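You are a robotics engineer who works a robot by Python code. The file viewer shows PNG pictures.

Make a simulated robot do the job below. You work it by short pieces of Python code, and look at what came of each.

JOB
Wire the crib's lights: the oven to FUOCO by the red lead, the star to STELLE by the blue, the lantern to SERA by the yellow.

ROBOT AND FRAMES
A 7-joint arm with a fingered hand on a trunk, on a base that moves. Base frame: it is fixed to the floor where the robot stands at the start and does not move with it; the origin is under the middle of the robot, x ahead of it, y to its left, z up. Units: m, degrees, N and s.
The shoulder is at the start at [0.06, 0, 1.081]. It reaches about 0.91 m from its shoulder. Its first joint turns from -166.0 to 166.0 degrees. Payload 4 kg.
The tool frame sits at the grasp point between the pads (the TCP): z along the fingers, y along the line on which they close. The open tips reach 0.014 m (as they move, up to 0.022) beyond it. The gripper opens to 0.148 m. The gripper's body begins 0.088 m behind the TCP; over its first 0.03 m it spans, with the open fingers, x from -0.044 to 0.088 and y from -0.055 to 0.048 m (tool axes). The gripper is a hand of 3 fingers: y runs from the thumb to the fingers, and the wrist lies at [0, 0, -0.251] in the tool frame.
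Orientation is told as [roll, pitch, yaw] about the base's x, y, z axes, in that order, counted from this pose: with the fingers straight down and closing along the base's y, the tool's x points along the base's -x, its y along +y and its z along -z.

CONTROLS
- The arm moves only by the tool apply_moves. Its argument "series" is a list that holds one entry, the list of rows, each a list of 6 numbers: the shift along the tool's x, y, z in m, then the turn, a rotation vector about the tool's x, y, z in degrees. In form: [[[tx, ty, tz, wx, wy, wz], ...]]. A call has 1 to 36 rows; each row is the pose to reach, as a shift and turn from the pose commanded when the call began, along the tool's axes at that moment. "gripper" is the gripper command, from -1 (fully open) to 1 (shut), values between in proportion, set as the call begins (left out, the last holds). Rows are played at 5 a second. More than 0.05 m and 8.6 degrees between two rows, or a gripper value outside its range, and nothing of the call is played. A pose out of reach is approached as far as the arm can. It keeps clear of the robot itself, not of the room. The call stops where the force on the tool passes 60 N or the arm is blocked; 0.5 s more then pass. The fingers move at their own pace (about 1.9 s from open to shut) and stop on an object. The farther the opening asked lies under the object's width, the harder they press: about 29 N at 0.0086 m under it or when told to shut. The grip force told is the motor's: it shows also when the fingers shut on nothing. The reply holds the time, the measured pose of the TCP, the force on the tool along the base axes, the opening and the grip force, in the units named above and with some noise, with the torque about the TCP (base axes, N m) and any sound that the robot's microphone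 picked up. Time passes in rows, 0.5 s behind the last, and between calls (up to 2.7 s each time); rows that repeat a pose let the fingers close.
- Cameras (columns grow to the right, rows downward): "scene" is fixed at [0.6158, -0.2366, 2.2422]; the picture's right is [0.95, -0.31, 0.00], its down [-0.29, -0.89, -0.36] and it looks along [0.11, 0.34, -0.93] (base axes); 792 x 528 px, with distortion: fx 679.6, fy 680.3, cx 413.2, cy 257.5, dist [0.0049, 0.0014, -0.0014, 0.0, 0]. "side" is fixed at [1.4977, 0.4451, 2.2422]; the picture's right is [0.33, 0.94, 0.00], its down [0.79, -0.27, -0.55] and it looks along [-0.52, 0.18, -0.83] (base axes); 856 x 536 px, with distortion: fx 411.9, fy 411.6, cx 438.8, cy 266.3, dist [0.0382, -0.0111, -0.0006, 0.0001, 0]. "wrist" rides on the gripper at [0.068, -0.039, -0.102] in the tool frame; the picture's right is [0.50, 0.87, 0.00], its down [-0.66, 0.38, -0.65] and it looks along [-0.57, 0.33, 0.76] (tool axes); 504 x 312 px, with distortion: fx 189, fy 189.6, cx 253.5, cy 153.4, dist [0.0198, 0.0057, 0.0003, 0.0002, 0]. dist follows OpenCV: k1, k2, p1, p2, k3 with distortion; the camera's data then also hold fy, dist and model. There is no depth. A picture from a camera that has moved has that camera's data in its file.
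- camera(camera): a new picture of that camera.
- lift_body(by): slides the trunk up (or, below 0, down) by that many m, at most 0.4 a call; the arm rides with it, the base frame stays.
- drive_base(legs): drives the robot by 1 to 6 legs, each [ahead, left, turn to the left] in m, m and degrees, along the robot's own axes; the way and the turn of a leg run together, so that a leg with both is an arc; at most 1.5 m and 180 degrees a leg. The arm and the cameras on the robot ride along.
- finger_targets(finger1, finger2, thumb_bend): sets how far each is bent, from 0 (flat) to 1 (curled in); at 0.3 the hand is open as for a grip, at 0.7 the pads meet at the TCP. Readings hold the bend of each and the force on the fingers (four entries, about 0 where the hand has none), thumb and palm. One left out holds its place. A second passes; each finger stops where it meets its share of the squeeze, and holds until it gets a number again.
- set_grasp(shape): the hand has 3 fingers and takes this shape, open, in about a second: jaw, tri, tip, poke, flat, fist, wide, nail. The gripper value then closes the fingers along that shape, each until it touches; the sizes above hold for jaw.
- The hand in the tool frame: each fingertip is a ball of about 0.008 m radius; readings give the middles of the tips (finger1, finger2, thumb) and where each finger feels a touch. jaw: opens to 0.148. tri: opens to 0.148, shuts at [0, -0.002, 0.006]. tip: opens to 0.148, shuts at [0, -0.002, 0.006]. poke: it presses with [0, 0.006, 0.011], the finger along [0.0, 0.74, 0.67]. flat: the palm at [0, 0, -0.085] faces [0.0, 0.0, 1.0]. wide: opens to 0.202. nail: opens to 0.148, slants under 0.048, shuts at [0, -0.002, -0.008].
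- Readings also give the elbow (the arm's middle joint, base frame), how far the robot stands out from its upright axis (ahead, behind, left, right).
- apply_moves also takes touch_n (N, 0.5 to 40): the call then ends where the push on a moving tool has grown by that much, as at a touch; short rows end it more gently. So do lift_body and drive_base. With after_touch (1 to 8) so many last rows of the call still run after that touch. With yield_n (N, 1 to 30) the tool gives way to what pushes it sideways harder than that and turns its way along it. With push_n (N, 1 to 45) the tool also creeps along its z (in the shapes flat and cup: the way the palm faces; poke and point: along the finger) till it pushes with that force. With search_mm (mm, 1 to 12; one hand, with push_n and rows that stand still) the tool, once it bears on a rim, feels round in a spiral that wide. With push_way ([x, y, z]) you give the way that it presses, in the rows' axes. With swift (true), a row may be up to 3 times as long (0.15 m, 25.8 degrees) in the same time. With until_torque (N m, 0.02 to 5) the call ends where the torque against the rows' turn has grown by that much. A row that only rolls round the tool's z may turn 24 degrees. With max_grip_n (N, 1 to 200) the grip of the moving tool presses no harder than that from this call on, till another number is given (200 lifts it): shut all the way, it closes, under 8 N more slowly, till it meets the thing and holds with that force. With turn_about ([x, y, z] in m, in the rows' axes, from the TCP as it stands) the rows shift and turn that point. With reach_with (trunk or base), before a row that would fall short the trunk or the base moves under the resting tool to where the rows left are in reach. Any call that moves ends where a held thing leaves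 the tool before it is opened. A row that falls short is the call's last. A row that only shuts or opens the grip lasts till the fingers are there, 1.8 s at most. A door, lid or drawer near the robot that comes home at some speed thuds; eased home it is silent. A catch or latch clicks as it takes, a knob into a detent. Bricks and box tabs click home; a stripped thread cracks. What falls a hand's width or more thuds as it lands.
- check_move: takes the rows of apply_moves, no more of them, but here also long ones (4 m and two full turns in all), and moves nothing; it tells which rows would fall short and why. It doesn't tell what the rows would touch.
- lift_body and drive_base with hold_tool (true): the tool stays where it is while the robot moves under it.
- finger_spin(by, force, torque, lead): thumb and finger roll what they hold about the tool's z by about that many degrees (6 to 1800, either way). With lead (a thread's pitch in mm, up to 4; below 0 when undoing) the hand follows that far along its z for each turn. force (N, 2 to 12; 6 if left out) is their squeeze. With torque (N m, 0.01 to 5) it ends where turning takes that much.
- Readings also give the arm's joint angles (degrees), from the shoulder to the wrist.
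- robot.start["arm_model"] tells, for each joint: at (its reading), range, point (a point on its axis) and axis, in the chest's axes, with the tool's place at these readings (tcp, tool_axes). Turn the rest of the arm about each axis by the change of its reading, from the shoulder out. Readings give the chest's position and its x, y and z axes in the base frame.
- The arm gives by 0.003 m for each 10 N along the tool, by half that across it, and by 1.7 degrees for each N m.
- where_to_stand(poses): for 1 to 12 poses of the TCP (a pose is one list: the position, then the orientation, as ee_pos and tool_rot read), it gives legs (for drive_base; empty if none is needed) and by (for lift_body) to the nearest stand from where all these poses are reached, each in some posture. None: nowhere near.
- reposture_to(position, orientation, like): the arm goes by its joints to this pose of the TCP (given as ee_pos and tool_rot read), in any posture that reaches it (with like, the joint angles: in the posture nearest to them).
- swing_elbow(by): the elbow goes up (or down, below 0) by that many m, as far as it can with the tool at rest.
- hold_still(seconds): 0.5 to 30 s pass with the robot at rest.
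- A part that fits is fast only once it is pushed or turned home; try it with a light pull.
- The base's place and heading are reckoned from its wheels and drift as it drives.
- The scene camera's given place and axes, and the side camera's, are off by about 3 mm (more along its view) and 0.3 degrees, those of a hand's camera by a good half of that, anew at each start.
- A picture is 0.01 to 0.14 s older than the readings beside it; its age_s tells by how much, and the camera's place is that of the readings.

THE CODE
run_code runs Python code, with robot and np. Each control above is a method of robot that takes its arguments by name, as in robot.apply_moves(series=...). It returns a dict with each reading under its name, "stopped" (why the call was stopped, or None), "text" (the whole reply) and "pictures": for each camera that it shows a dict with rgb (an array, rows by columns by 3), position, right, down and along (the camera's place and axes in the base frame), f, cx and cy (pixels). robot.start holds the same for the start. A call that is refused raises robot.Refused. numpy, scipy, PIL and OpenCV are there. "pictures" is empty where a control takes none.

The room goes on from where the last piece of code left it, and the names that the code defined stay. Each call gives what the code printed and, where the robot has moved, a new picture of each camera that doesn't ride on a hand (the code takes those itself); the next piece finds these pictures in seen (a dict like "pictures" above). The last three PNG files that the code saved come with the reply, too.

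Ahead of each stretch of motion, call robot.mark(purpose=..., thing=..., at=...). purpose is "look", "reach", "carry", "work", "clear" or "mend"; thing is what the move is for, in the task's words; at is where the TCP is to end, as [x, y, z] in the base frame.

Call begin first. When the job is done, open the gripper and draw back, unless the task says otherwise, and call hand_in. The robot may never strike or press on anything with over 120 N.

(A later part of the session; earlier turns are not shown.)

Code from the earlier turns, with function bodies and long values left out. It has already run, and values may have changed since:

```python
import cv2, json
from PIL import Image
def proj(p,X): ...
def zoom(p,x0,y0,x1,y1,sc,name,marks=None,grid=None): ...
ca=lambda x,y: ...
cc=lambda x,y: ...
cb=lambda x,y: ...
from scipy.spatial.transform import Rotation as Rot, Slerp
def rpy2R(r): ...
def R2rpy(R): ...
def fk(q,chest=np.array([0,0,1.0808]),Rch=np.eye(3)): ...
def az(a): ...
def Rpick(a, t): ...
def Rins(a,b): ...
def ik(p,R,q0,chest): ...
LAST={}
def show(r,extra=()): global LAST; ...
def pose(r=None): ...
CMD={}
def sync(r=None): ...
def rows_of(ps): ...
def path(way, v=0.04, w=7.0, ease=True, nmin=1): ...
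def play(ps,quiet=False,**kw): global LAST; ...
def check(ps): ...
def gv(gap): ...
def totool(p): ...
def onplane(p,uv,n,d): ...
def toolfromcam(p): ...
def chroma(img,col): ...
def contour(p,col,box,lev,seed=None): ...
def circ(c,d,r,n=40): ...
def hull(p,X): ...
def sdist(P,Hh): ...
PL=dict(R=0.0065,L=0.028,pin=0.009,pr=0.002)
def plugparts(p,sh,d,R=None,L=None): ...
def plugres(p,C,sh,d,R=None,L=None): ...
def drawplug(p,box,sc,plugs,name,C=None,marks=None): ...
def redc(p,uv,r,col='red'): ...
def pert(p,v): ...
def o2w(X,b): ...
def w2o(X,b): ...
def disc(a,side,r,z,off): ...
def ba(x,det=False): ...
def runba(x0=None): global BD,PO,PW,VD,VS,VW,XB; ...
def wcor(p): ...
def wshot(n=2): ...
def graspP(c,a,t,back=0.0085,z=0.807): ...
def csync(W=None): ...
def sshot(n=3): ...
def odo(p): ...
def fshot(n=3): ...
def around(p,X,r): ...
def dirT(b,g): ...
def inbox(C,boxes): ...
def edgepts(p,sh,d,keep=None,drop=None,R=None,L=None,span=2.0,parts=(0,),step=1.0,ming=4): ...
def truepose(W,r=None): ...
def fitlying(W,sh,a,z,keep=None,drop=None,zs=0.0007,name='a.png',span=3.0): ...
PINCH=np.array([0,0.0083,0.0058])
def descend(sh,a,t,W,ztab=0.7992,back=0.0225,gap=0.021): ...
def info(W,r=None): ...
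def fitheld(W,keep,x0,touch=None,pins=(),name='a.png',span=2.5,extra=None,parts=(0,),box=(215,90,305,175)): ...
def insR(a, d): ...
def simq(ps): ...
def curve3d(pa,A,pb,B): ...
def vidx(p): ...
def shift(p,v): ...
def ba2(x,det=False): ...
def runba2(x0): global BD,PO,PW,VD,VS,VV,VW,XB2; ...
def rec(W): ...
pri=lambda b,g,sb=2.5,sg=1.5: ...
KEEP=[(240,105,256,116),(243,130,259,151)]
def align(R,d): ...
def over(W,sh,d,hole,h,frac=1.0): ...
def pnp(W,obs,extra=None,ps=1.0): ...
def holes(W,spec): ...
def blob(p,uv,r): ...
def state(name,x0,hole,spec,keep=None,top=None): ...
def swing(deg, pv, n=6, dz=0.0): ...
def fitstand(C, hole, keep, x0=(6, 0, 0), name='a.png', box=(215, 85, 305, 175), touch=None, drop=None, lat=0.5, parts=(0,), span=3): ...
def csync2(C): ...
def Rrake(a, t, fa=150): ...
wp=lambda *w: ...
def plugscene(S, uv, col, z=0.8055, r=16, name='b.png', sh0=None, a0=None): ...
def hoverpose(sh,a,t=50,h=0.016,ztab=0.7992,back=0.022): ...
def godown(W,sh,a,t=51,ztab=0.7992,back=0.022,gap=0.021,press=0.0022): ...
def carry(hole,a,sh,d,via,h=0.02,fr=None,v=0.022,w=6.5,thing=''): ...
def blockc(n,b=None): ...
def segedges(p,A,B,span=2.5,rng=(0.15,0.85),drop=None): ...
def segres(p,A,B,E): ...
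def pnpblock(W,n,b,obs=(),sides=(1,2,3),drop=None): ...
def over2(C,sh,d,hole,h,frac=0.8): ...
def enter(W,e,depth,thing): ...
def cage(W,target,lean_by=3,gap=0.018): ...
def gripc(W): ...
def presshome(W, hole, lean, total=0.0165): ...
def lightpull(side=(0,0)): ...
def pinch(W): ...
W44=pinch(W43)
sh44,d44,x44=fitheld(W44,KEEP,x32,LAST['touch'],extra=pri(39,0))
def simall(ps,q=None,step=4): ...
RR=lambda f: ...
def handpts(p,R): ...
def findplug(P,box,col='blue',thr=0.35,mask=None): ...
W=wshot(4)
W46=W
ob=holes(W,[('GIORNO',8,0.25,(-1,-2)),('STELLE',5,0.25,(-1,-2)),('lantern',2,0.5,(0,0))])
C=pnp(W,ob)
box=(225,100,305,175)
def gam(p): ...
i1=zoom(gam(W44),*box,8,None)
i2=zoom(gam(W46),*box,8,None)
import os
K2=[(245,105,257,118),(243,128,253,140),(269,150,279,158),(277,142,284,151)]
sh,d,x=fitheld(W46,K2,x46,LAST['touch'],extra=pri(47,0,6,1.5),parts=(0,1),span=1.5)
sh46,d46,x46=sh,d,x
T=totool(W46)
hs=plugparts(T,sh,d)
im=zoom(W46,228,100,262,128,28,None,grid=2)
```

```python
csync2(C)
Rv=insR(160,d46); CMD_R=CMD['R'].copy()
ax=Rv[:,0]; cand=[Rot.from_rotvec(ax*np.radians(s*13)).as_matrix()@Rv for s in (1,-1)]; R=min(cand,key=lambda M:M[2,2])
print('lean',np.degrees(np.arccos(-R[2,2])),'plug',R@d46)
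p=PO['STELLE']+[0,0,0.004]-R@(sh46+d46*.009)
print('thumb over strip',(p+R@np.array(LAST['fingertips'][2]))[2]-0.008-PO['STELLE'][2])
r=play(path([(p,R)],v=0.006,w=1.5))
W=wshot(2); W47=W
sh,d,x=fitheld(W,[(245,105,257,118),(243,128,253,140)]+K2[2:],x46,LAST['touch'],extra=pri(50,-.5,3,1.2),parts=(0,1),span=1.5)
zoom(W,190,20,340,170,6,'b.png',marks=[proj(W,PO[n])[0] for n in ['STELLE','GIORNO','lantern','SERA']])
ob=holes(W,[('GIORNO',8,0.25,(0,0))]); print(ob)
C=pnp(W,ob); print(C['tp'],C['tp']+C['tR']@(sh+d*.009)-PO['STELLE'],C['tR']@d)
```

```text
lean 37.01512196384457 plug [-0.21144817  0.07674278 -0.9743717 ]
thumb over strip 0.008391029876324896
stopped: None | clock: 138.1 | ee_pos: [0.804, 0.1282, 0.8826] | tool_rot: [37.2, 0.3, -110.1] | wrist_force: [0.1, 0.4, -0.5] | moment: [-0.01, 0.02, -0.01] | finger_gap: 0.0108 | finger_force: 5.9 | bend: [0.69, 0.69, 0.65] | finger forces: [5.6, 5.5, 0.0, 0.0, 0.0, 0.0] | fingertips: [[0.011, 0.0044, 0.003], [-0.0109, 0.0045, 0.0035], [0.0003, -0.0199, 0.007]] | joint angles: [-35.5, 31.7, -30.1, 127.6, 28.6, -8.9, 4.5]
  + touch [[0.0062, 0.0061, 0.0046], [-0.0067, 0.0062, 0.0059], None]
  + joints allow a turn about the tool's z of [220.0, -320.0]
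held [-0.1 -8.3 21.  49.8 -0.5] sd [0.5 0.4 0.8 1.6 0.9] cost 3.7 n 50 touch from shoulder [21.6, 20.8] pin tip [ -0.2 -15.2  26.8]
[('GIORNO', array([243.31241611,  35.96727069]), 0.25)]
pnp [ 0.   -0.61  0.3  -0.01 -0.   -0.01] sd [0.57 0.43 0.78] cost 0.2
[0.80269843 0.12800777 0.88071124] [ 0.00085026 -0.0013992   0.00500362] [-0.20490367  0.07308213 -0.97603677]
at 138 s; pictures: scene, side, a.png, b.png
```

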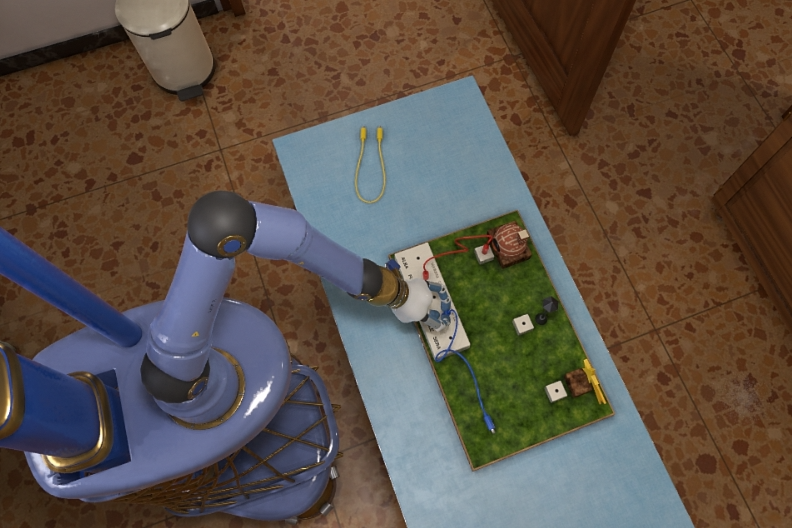

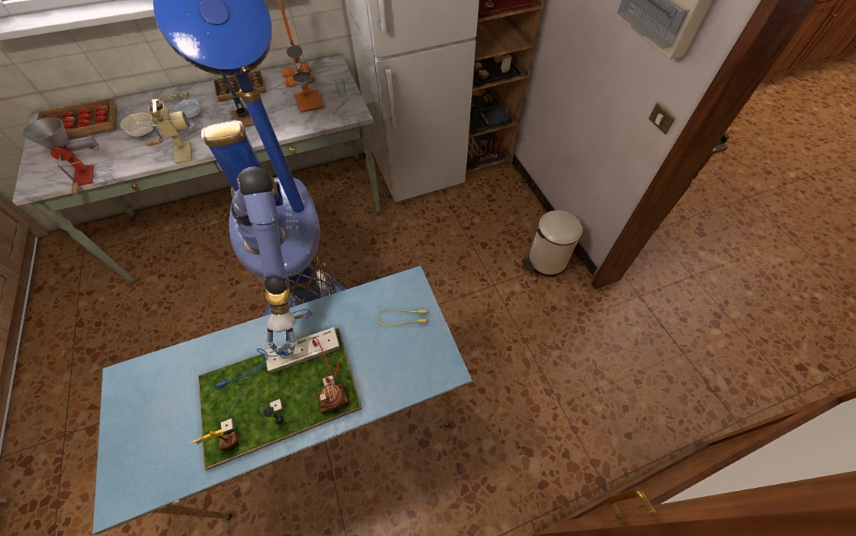

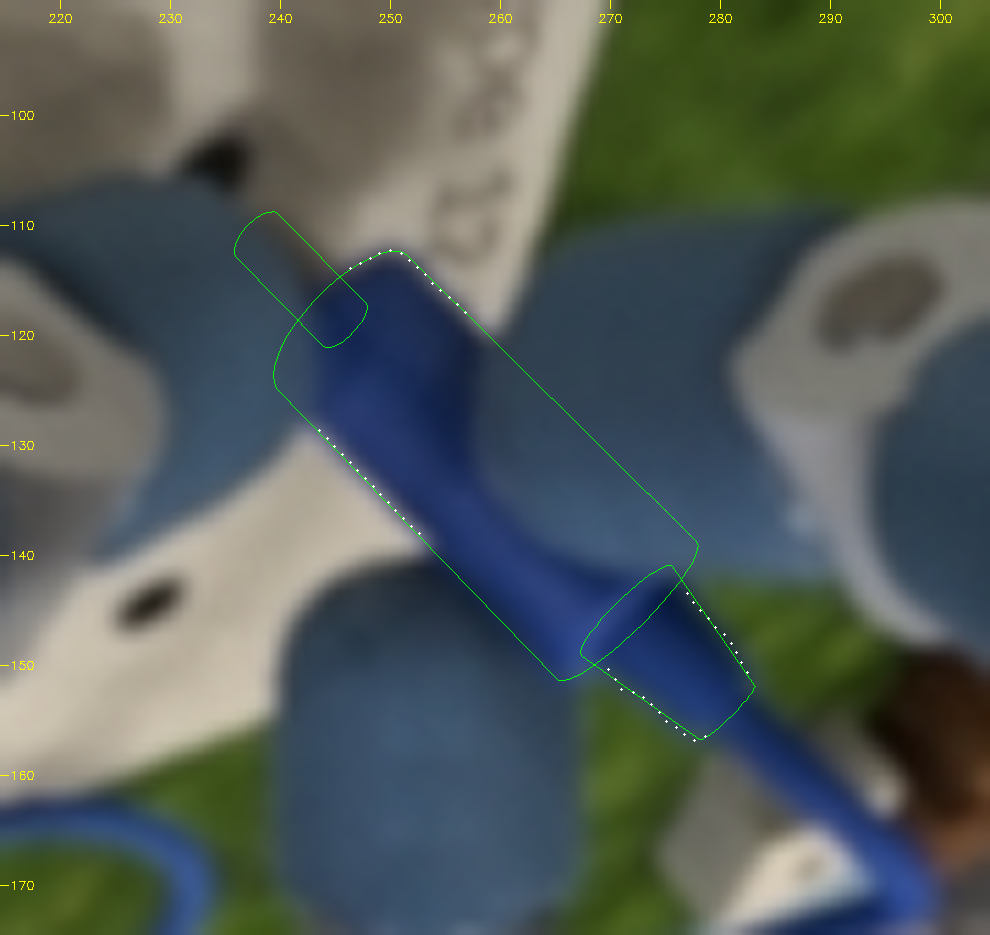

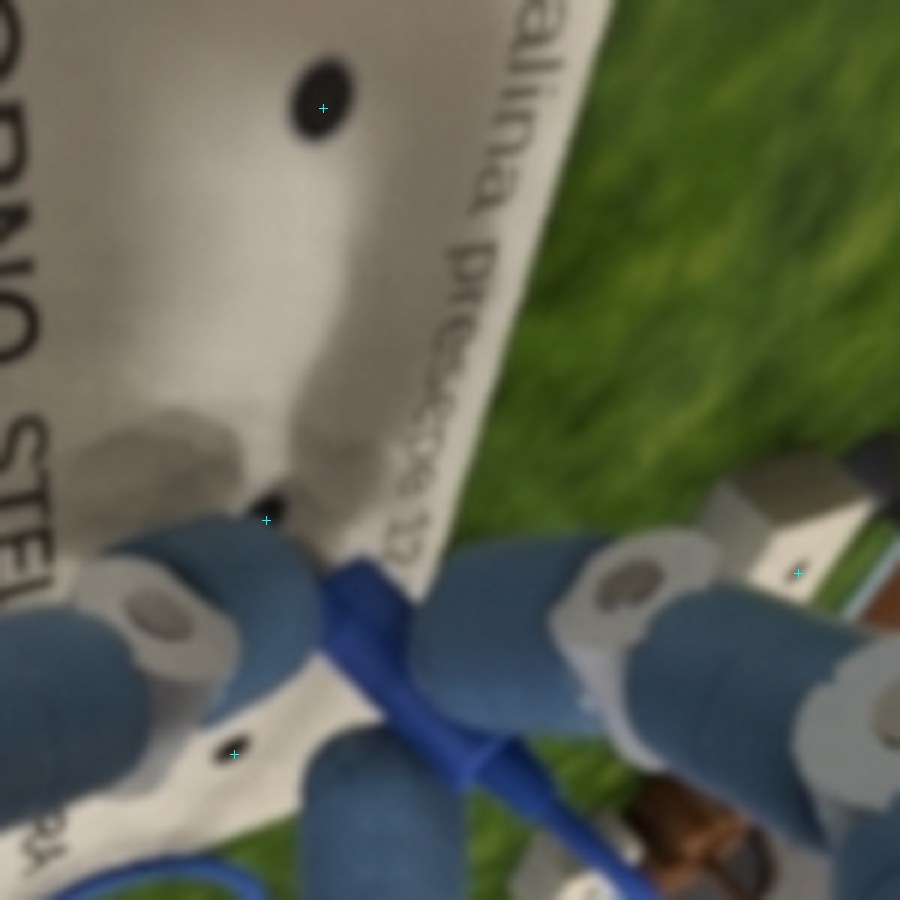

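```python
ob=holes(W,[('GIORNO',8,0.25,(0,0)),('SERA',5,0.25,(0,-1)),('lantern',2,0.5,(0,0))]); print(ob)
C=pnp(W,ob); C47=C
for s_,d_ in ((sh,d),(sh46,d46)): print(C['tp'],(C['tp']+C['tR']@(s_+d_*.009)-PO['STELLE']).round(4),(C['tR']@d_).round(3))
print(proj(C,PO['STELLE']))
# ray of the camera through the pin tip
tip=C['tp']+C['tR']@(sh+d*.009); v=tip-C['position']; print('view',v/np.linalg.norm(v),np.linalg.norm(v))
th=np.radians(np.arange(0,360,15)); ring=PO['STELLE']+0.003*np.c_[np.cos(th),np.sin(th),0*th]
im=zoom(W,222,92,256,122,28,None,grid=2); cv2.polylines(im,[(((proj(C,ring)-[222,92])+.5)*28).astype(np.int32)],True,(0,255,0),1); Image.fromarray(im).save('a.png')
```

```text
[('GIORNO', array([243.31241611,  35.96727069]), 0.25), ('SERA', array([228.23182442, 144.45713306]), 0.25), ('lantern', array([322.16815476, 114.890625  ]), 0.5)]
pnp [-0.08 -0.59  0.39 -0.03 -0.01  0.05] sd [0.32 0.25 0.43] cost 0.8
[0.80271466 0.12807725 0.880836  ] [ 0.0009 -0.0013  0.0051] [-0.205  0.073 -0.976]
[0.80271466 0.12807725 0.880836  ] [ 0.0002 -0.0007  0.0057] [-0.207  0.074 -0.975]
[[233.74657688 105.25958943]]
view [ 0.46823571 -0.64876909 -0.59987831] 0.14421324885164427
at 138 s; pictures: a.png
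```

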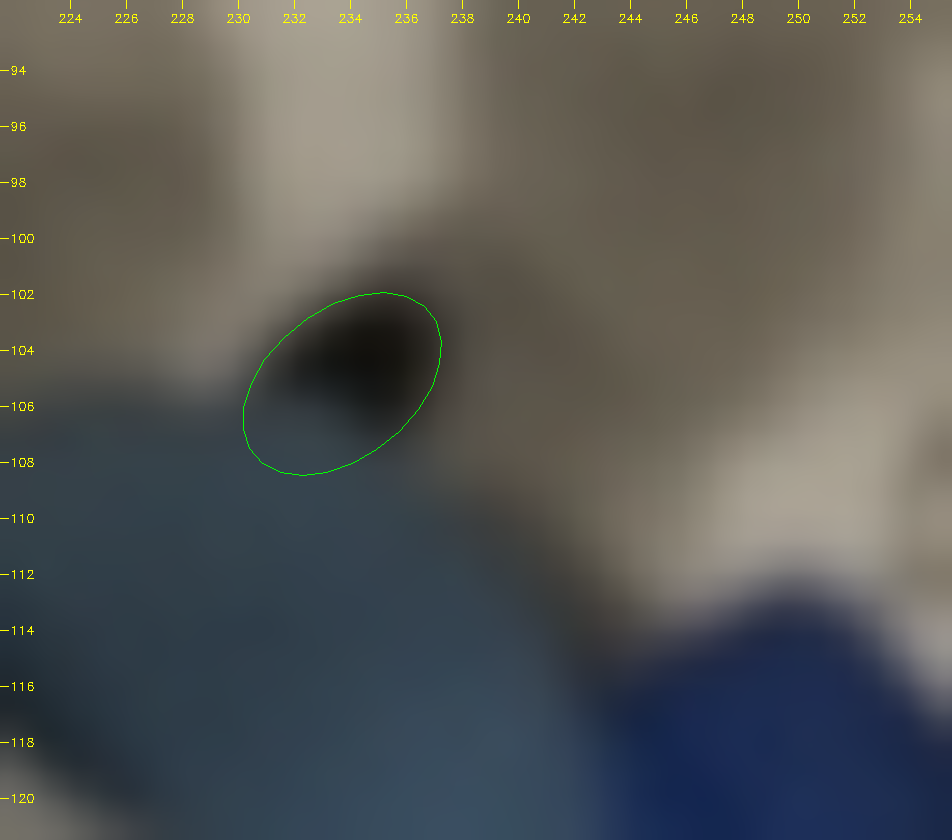

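```python
e=np.array([0.0005,-0.0010,0.0054])
r=enter(W,e,0.0065,'blue plug into STELLE')
W=wshot(2); W48=W
ob=holes(W,[('GIORNO',8,0.25,(0,0)),('SERA',5,0.25,(0,-1)),('lantern',2,0.5,(0,0))]); print(ob)
C=pnp(W,ob); C48=C
sh,d,x=fitheld(W,K2,x,LAST['touch'],extra=pri(50,-.5,4,1.5),parts=(0,1),span=2.0)
print(C['tp'],(C['tp']+C['tR']@(sh+d*.009)-PO['STELLE']).round(4),(C['tR']@d).round(3)); info(C)
zoom(W,190,20,340,170,6,'b.png',marks=[proj(C,PO[n])[0] for n in ['STELLE','GIORNO','lantern','SERA']])
```

```text
stopped: None | clock: 140.7 | ee_pos: [0.8036, 0.1285, 0.8711] | tool_rot: [37.7, 0.5, -110.2] | wrist_force: [1.8, 0.3, 6.4] | moment: [-0.01, -0.09, -0.04] | finger_gap: 0.0122 | finger_force: 7.5 | bend: [0.69, 0.69, 0.65] | finger forces: [7.5, 7.6, 0.0, 0.1, 0.1, 0.0] | fingertips: [[0.0098, 0.0058, 0.0046], [-0.01, 0.0073, 0.004], [0.0003, -0.0199, 0.007]] | joint angles: [-33.7, 33.1, -27.6, 127.7, 28.1, -11.2, 5.6]
  + mean force [1.69, 0.13, 6.4]
  + touch [[0.0049, 0.0081, 0.0099], [-0.0062, 0.0095, 0.0106], None]
  + joints allow a turn about the tool's z of [270.0, -320.0]
[('GIORNO', array([252.46787936,  48.21425029]), 0.25), ('SERA', array([233.06187123, 153.40492958]), 0.25), ('lantern', array([326.29274892, 122.20075758]), 0.5)]
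pnp [-0.08 -0.74  0.99  0.    0.08  0.12] sd [0.33 0.25 0.4 ] cost 9.8
held [-1.2 -4.5 21.2 50.7 -1.3] sd [0.5 0.4 0.8 2.2 1.3] cost 4.4 n 27 touch from shoulder [17.1, 17.4] pin tip [ -1.4 -11.5  26.9]
[0.80309589 0.12903713 0.87030862] [ 0.0037 -0.0025 -0.0032] [-0.221  0.065 -0.973]
cam tool [0.8031 0.129  0.8703] [  37.42    0.5  -110.  ] tips [[0.8134, 0.1357, 0.8703], [0.8074, 0.1168, 0.8715], [0.7924, 0.1334, 0.8527]]
touch world [[0.8165, 0.1294, 0.8674], [0.8141, 0.1184, 0.8676], None]
at 141 s; pictures: scene, side, a.png, b.png
```

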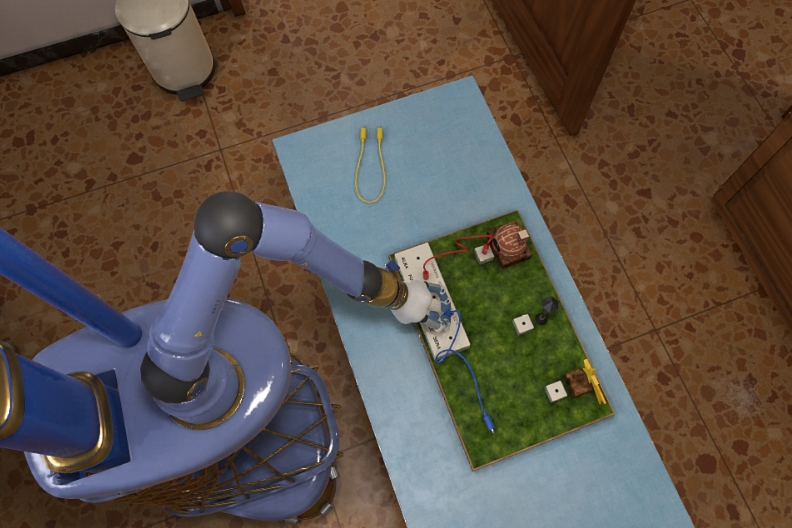

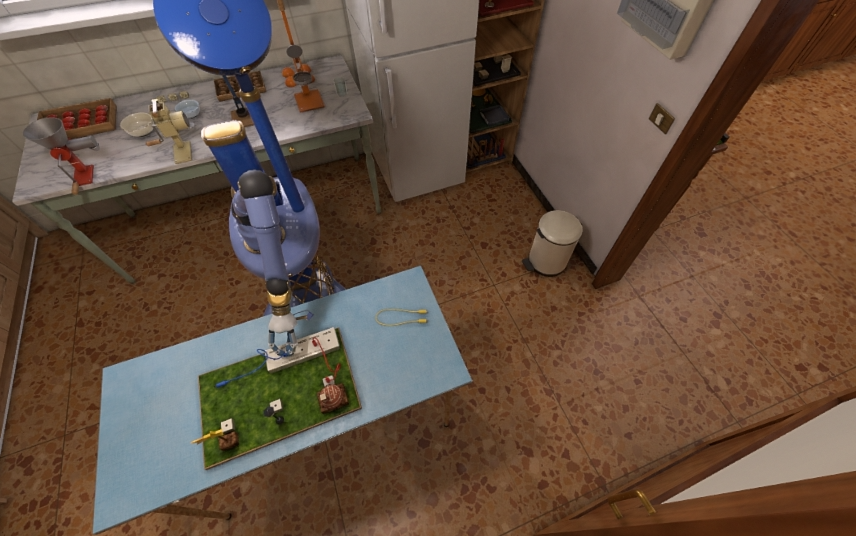

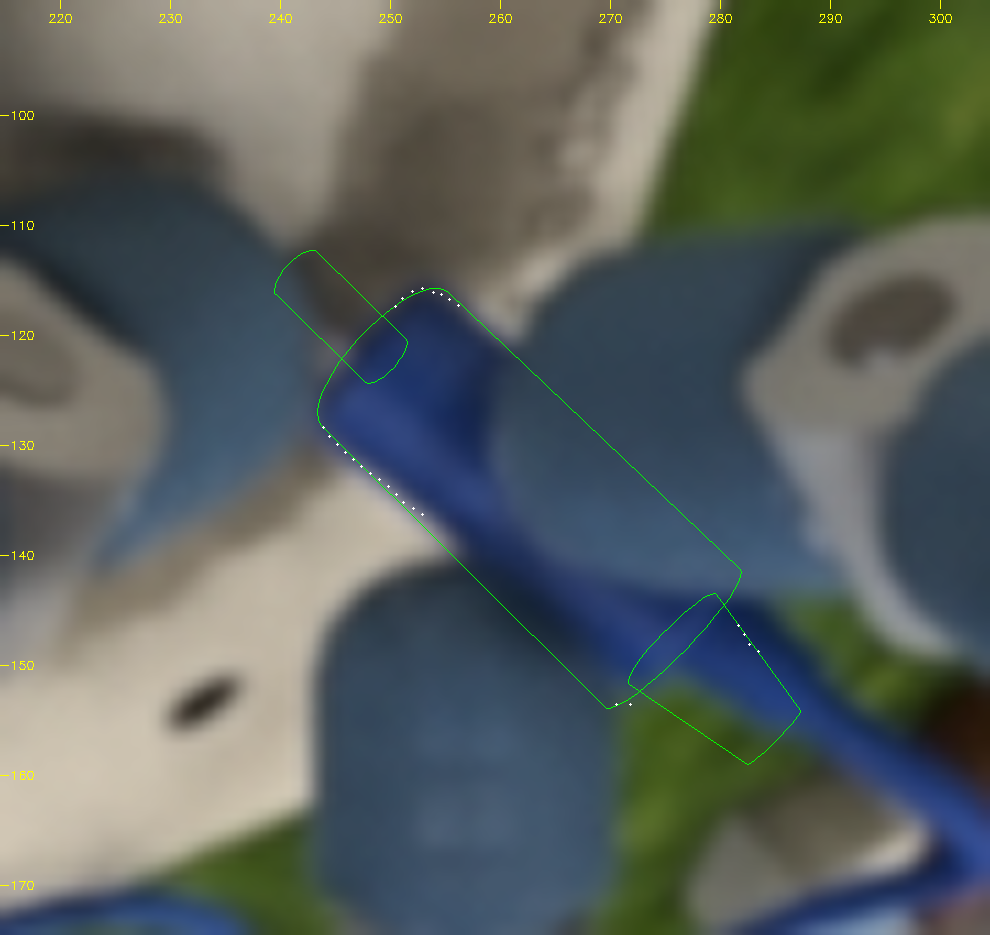

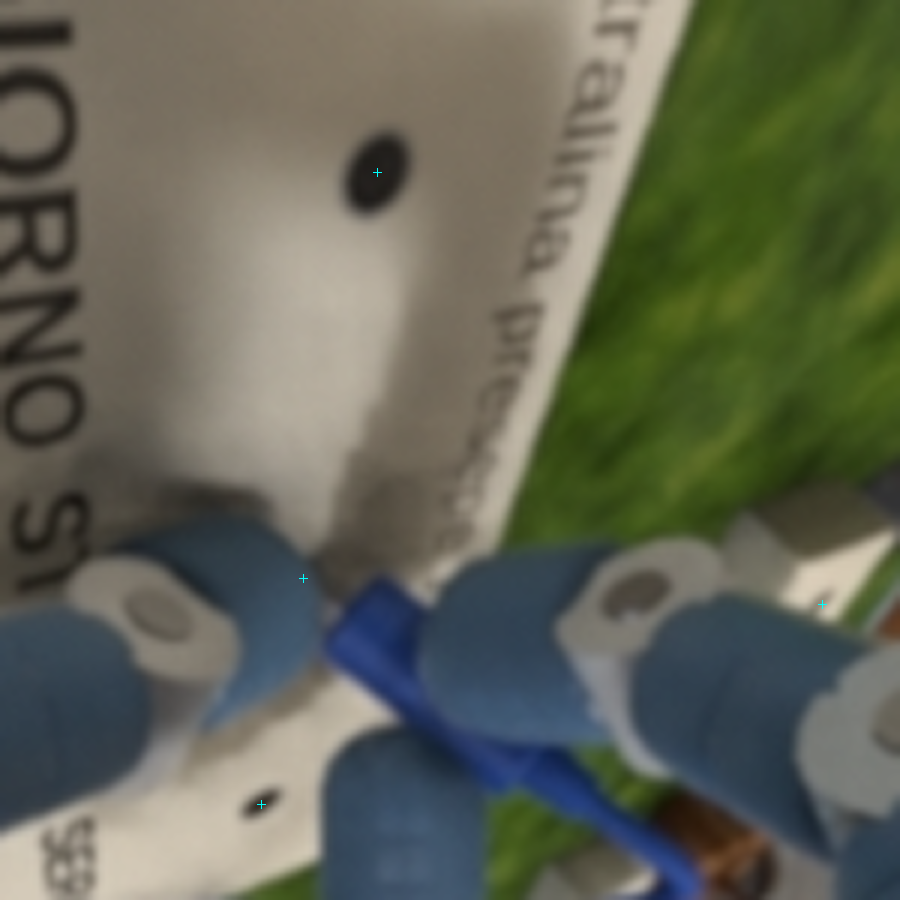

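```python
K3=[(246,110,260,124),(242,124,256,139),(273,149,286,158),(281,142,291,153)]
for b0 in (60,):
    sh,d,x=fitheld(W,K3,[-0.5,-6,20,b0,-1],LAST['touch'],extra=pri(60,-.5,10,2),parts=(0,1),span=2.5)
    print((C['tp']+C['tR']@(sh+d*.009)-PO['STELLE']).round(4),(C['tR']@d).round(3))
ring=PO['STELLE']+0.003*np.c_[np.cos(th),np.sin(th),0*th]
im=zoom(gam(W),228,100,268,135,24,None,grid=2); cv2.polylines(im,[(((proj(C,ring)-[228,100])+.5)*24).astype(np.int32)],True,(255,0,0),1)
for h in plugparts(totool(W),sh,d): cv2.polylines(im,[(((h-[228,100])+.5)*24).astype(np.int32)],True,(0,255,0),1)
Image.fromarray(im).save('b.png')
```

```text
held [-0.6 -5.4 19.6 61.4 -1. ] sd [0.6 0.5 1.  2.8 1.5] cost 6.2 n 58 touch from shoulder [16.6, 17.3] pin tip [ -0.8 -13.3  23.9]
[ 0.0009 -0.0008 -0.002 ] [-0.385  0.131 -0.914]
at 141 s; pictures: a.png, b.png
```

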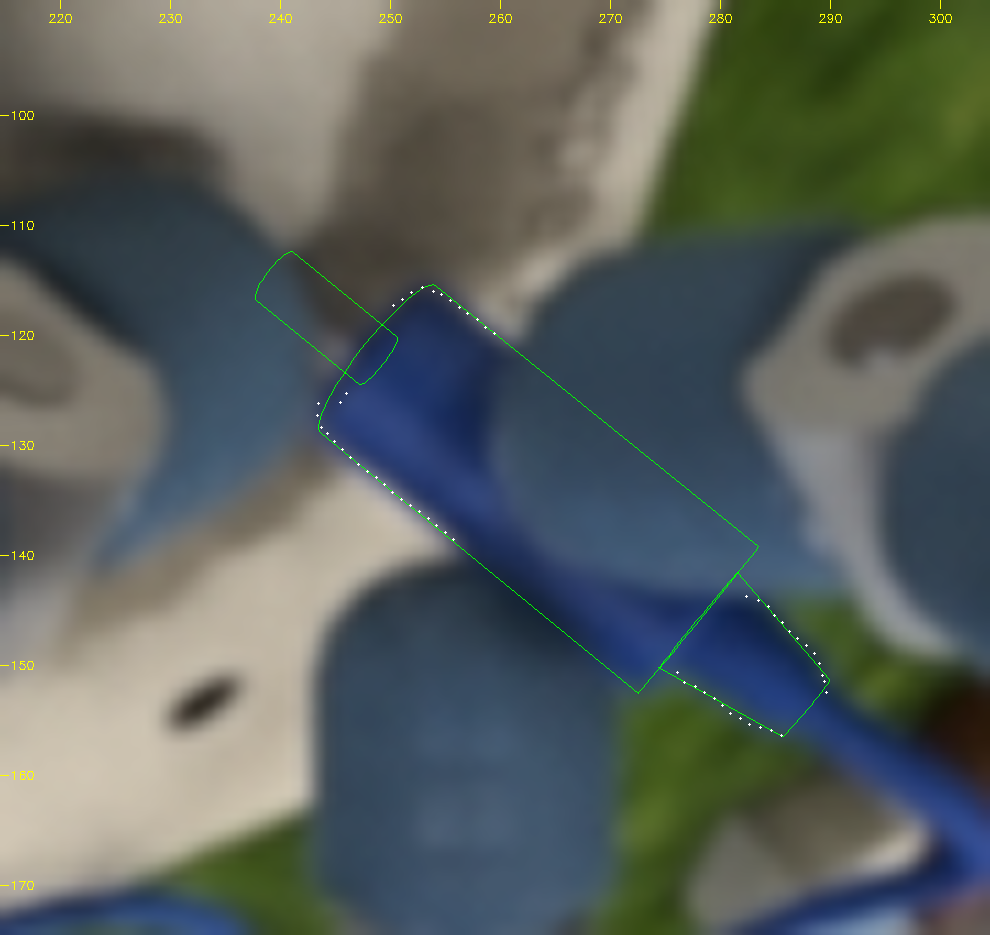

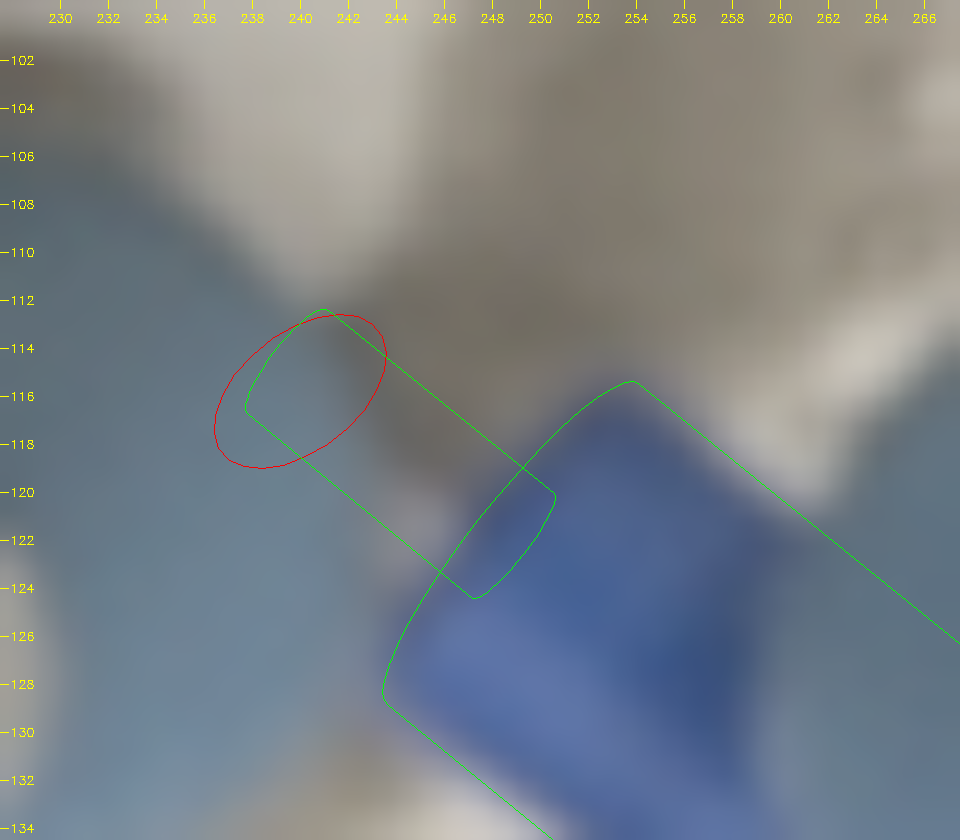

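```python
csync2(C48); print(PINCH)
aL=105; shL=np.array([0.66,0.19,0.8055])+az(aL)*0.02
g,Rp=hoverpose(shL,aL,51,h=0.007,back=0.02)
sl=Slerp([0,1],Rot.from_matrix([CMD['R'],Rp])); RR=lambda f:sl(f).as_matrix()
print(np.degrees(Rot.from_matrix(Rp@CMD['R'].T).magnitude()),g)
way=[(CMD['p']+[0.001,0,0.008],RR(0)),((0.795,0.133,0.895),RR(.08)),((0.74,0.16,0.905),RR(.45)),((0.672,0.186,0.875),RR(.88)),(g+[0,0,0.015],Rp)]
ps=[(CMD['p']+[0.0005,0,0.003],RR(0))]+path(way,v=0.02,w=7.5)+[(g+[0,0,z],Rp) for z in (0.007,0.002,0)]
print(len(ps)); check(ps); simall(ps)
for i in range(3,len(ps),4): handpts(*ps[i])
```

```text
[0.     0.0083 0.0058]
100.83506132010983 [0.65981471 0.19069152 0.82430037]
21
every row is in reach
fingertips at the last pose, as now bent (base frame): [[0.669, 0.192, 0.816], [0.65, 0.187, 0.815], [0.655, 0.206, 0.834]]
3 [0.787 0.137 0.898] [-36.  28. -34. 124.  30.   9.   8.] 0.0
7 [0.746 0.157 0.905] [-27.  27. -32. 117.  37.  37.  12.] 0.0
11 [0.701 0.175 0.895] [-16.  32. -28. 115.  47.  57.  13.] 0.0
15 [0.665 0.189 0.859] [ -4.  44. -23. 114.  57.  72.  12.] 0.0
19 [0.66  0.191 0.826] [ -0.  51. -20. 112.  60.  74.  10.] 0.0
20 [0.66  0.191 0.824] [ -0.  51. -20. 112.  60.  74.  10.] 0.0
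{'cam': [0.743, 0.226, 0.979], 'k1': [0.82, 0.175, 0.959], 'k2': [0.771, 0.078, 0.948], 'kt': [0.717, 0.171, 0.91], 'palm': [0.749, 0.147, 0.977], 'wrist': [0.68, 0.166, 1.123]}
{'cam': [0.747, 0.22, 1.017], 'k1': [0.801, 0.168, 0.961], 'k2': [0.729, 0.088, 0.939], 'kt': [0.691, 0.195, 0.947], 'palm': [0.733, 0.146, 0.991], 'wrist': [0.709, 0.125, 1.151]}
{'cam': [0.744, 0.196, 1.014], 'k1': [0.769, 0.158, 0.931], 'k2': [0.676, 0.102, 0.912], 'kt': [0.669, 0.205, 0.961], 'palm': [0.707, 0.138, 0.975], 'wrist': [0.719, 0.069, 1.122]}
{'cam': [0.74, 0.163, 0.961], 'k1': [0.734, 0.151, 0.868], 'k2': [0.629, 0.118, 0.863], 'kt': [0.658, 0.2, 0.938], 'palm': [0.682, 0.127, 0.92], 'wrist': [0.713, 0.014, 1.033]}
{'cam': [0.74, 0.155, 0.921], 'k1': [0.728, 0.15, 0.827], 'k2': [0.621, 0.121, 0.827], 'kt': [0.658, 0.196, 0.905], 'palm': [0.678, 0.125, 0.882], 'wrist': [0.71, 0.002, 0.984]}
at 141 s; pictures: scene, side
```

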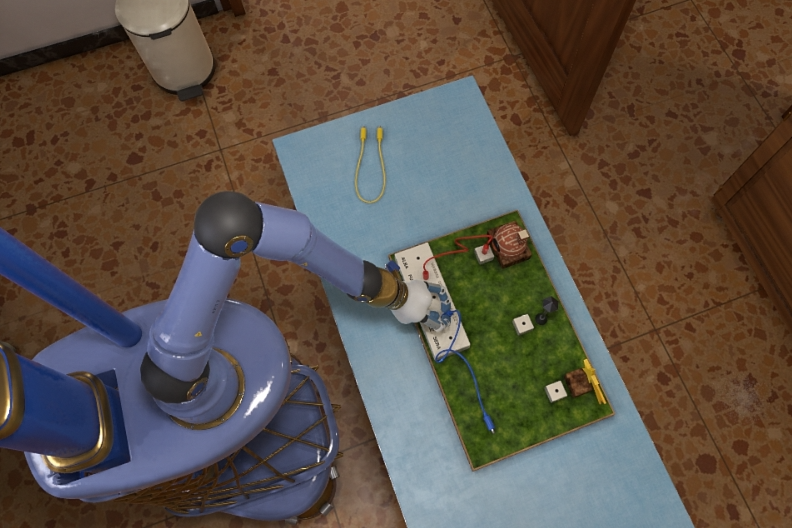

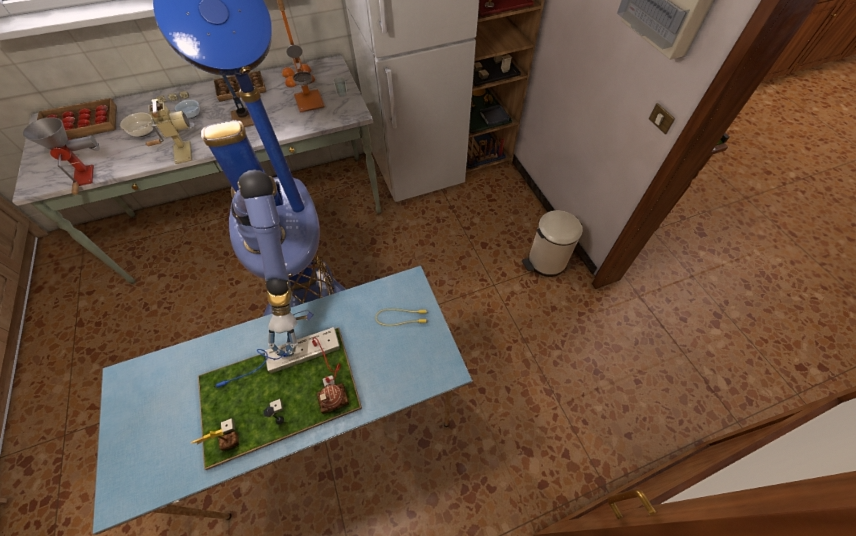

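```python
robot.mark(purpose='mend',thing='blue plug: set it down to grip anew',at=[float(v) for v in g])
r=play(ps)
W=wshot(1); info(W); zoom(W,150,40,400,260,4,'a.png')
print(LAST['finger forces'],LAST.get('touch'))
S,D=fshot(1); zoom(S,300,200,560,480,4,'b.png',grid=20)
```

```text
stopped: None | clock: 145.4 | ee_pos: [0.6602, 0.19, 0.8226] | tool_rot: [-50.8, -0.6, -165.1] | wrist_force: [0.4, 0.8, -0.3] | moment: [0.01, 0.01, 0.02] | finger_gap: 0.0099 | finger_force: 6.5 | bend: [0.7, 0.7, 0.65] | finger forces: [6.2, 6.4, 0.0, 0.0, 0.1, 0.0] | fingertips: [[0.0096, 0.004, 0.0028], [-0.01, 0.0056, 0.0032], [0.0003, -0.0199, 0.007]] | joint angles: [-2.1, 51.7, -22.2, 111.9, 61.2, 74.5, 9.9]
  + touch [[0.006, 0.0061, 0.0109], [-0.0047, 0.0076, 0.0084], None]
  + joints allow a turn about the tool's z of [170.0, -280.0]
cam tool [0.659  0.1922 0.8231] [ -50.78   -0.41 -165.2 ] tips [[0.6683, 0.1943, 0.8182], [0.6495, 0.1887, 0.8168], [0.6547, 0.2097, 0.8341]]
touch world [[0.6635, 0.1982, 0.8114], [0.6539, 0.1927, 0.8119], None]
[6.2, 6.4, 0.0, 0.0, 0.1, 0.0] [[0.006, 0.0061, 0.0109], [-0.0047, 0.0076, 0.0084], None]
at 145 s; pictures: scene, side, a.png, b.png
```

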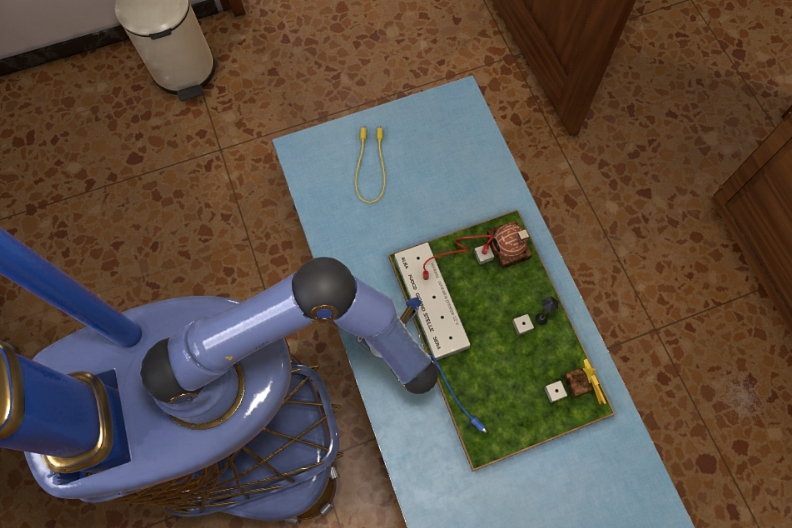

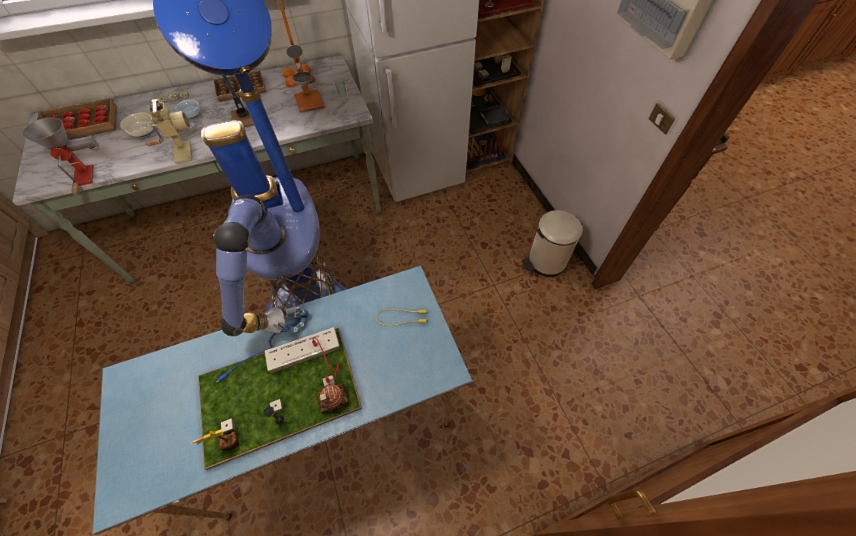

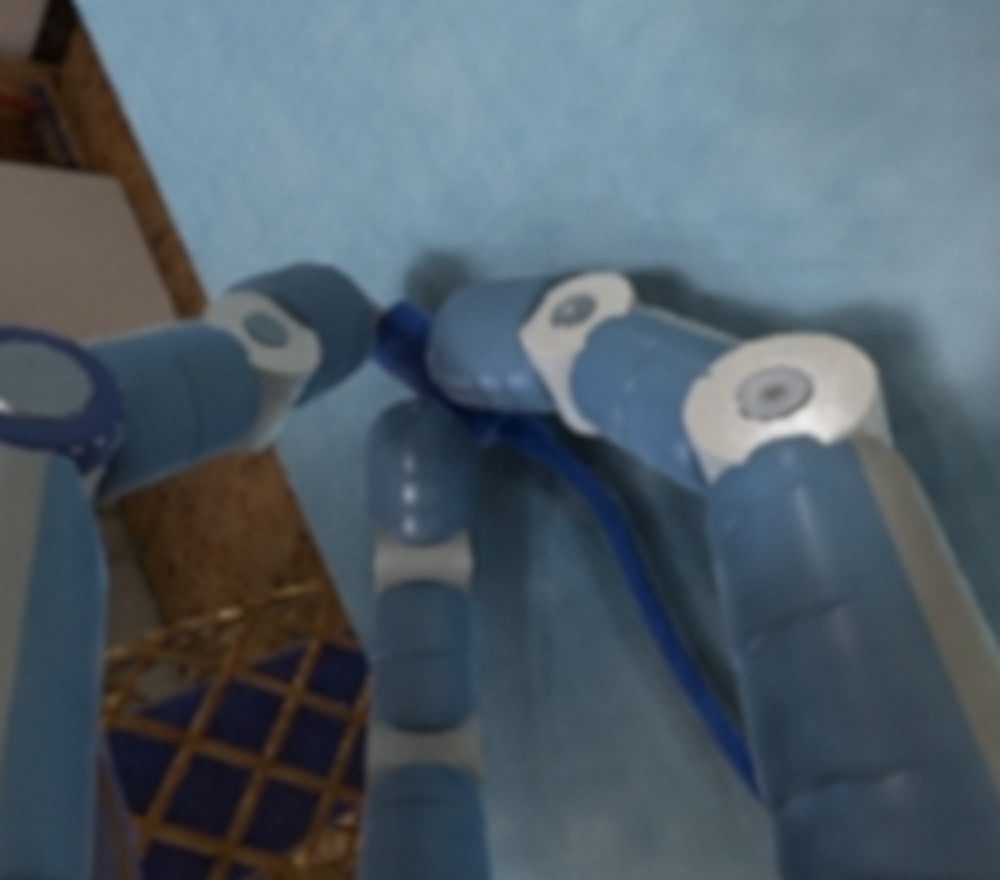

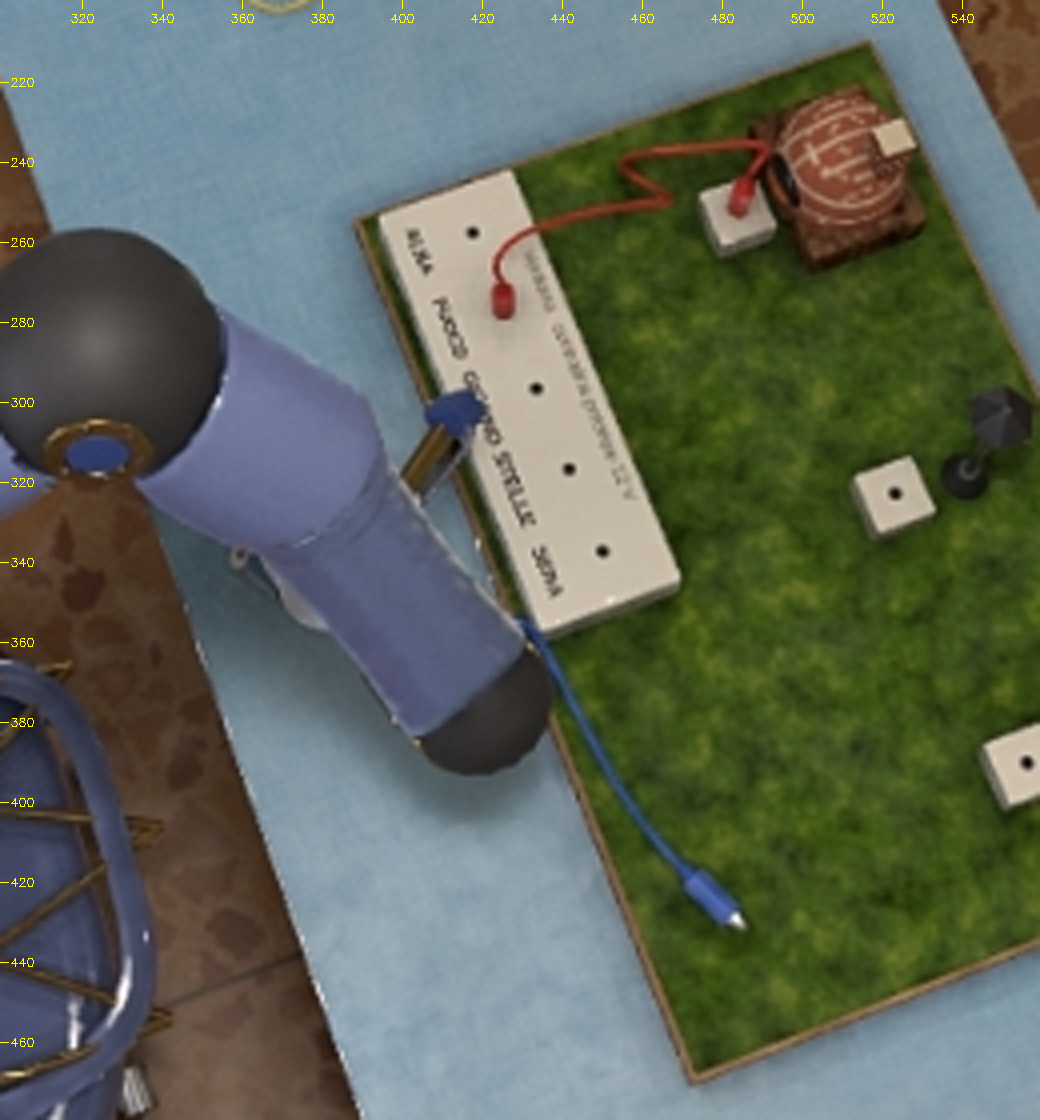

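```python
csync(W); p0,R0=CMD['p'].copy(),CMD['R'].copy()
r=play([(p0-[0,0,z],R0) for z in (0.0015,0.0025,0.0025)],gripper=gv(0.022))
W=wshot(4); info(W); zoom(W,190,60,350,220,6,'b.png',grid=10)
shg=W['tp']+W['tR']@np.array([0,0.0083,0.0058])+az(aL)*0.019; shg[2]=0.8055
sw,aw=fitlying(W,shg,aL,0.8055,keep=[(235,100,275,145),(266,138,290,160)],span=3)
```

```text
stopped: None | clock: 146.2 | ee_pos: [0.6594, 0.1905, 0.8219] | tool_rot: [-50.8, -0.6, -165.1] | wrist_force: [0.9, -0.2, 0.9] | moment: [0.0, 0.0, -0.03] | finger_gap: 0.0204 | finger_force: 0.1 | bend: [0.69, 0.69, 0.64] | finger forces: [0.3, 0.2, 0.1, 0.0, 0.0, 0.0] | fingertips: [[0.0124, 0.0044, 0.0045], [-0.0111, 0.0054, 0.0039], [-0.0008, -0.0196, 0.0064]] | joint angles: [-2.7, 52.5, -23.0, 111.7, 62.0, 74.9, 9.3]
  + touch [[0.0061, 0.0081, 0.0059], None, None]
  + joints allow a turn about the tool's z of [170.0, -280.0]
cam tool [0.6596 0.1901 0.8186] [-0.12 -0.02  0.04] tips [[0.6714, 0.1939, 0.8123], [0.6489, 0.1868, 0.812], [0.6544, 0.2067, 0.8297]]
touch world [[0.6656, 0.1911, 0.8086], None, None]
lying [654.1 209.1 805.7 112.4] 0.39 50
at 146 s; pictures: scene, side, b.png, a.png
```

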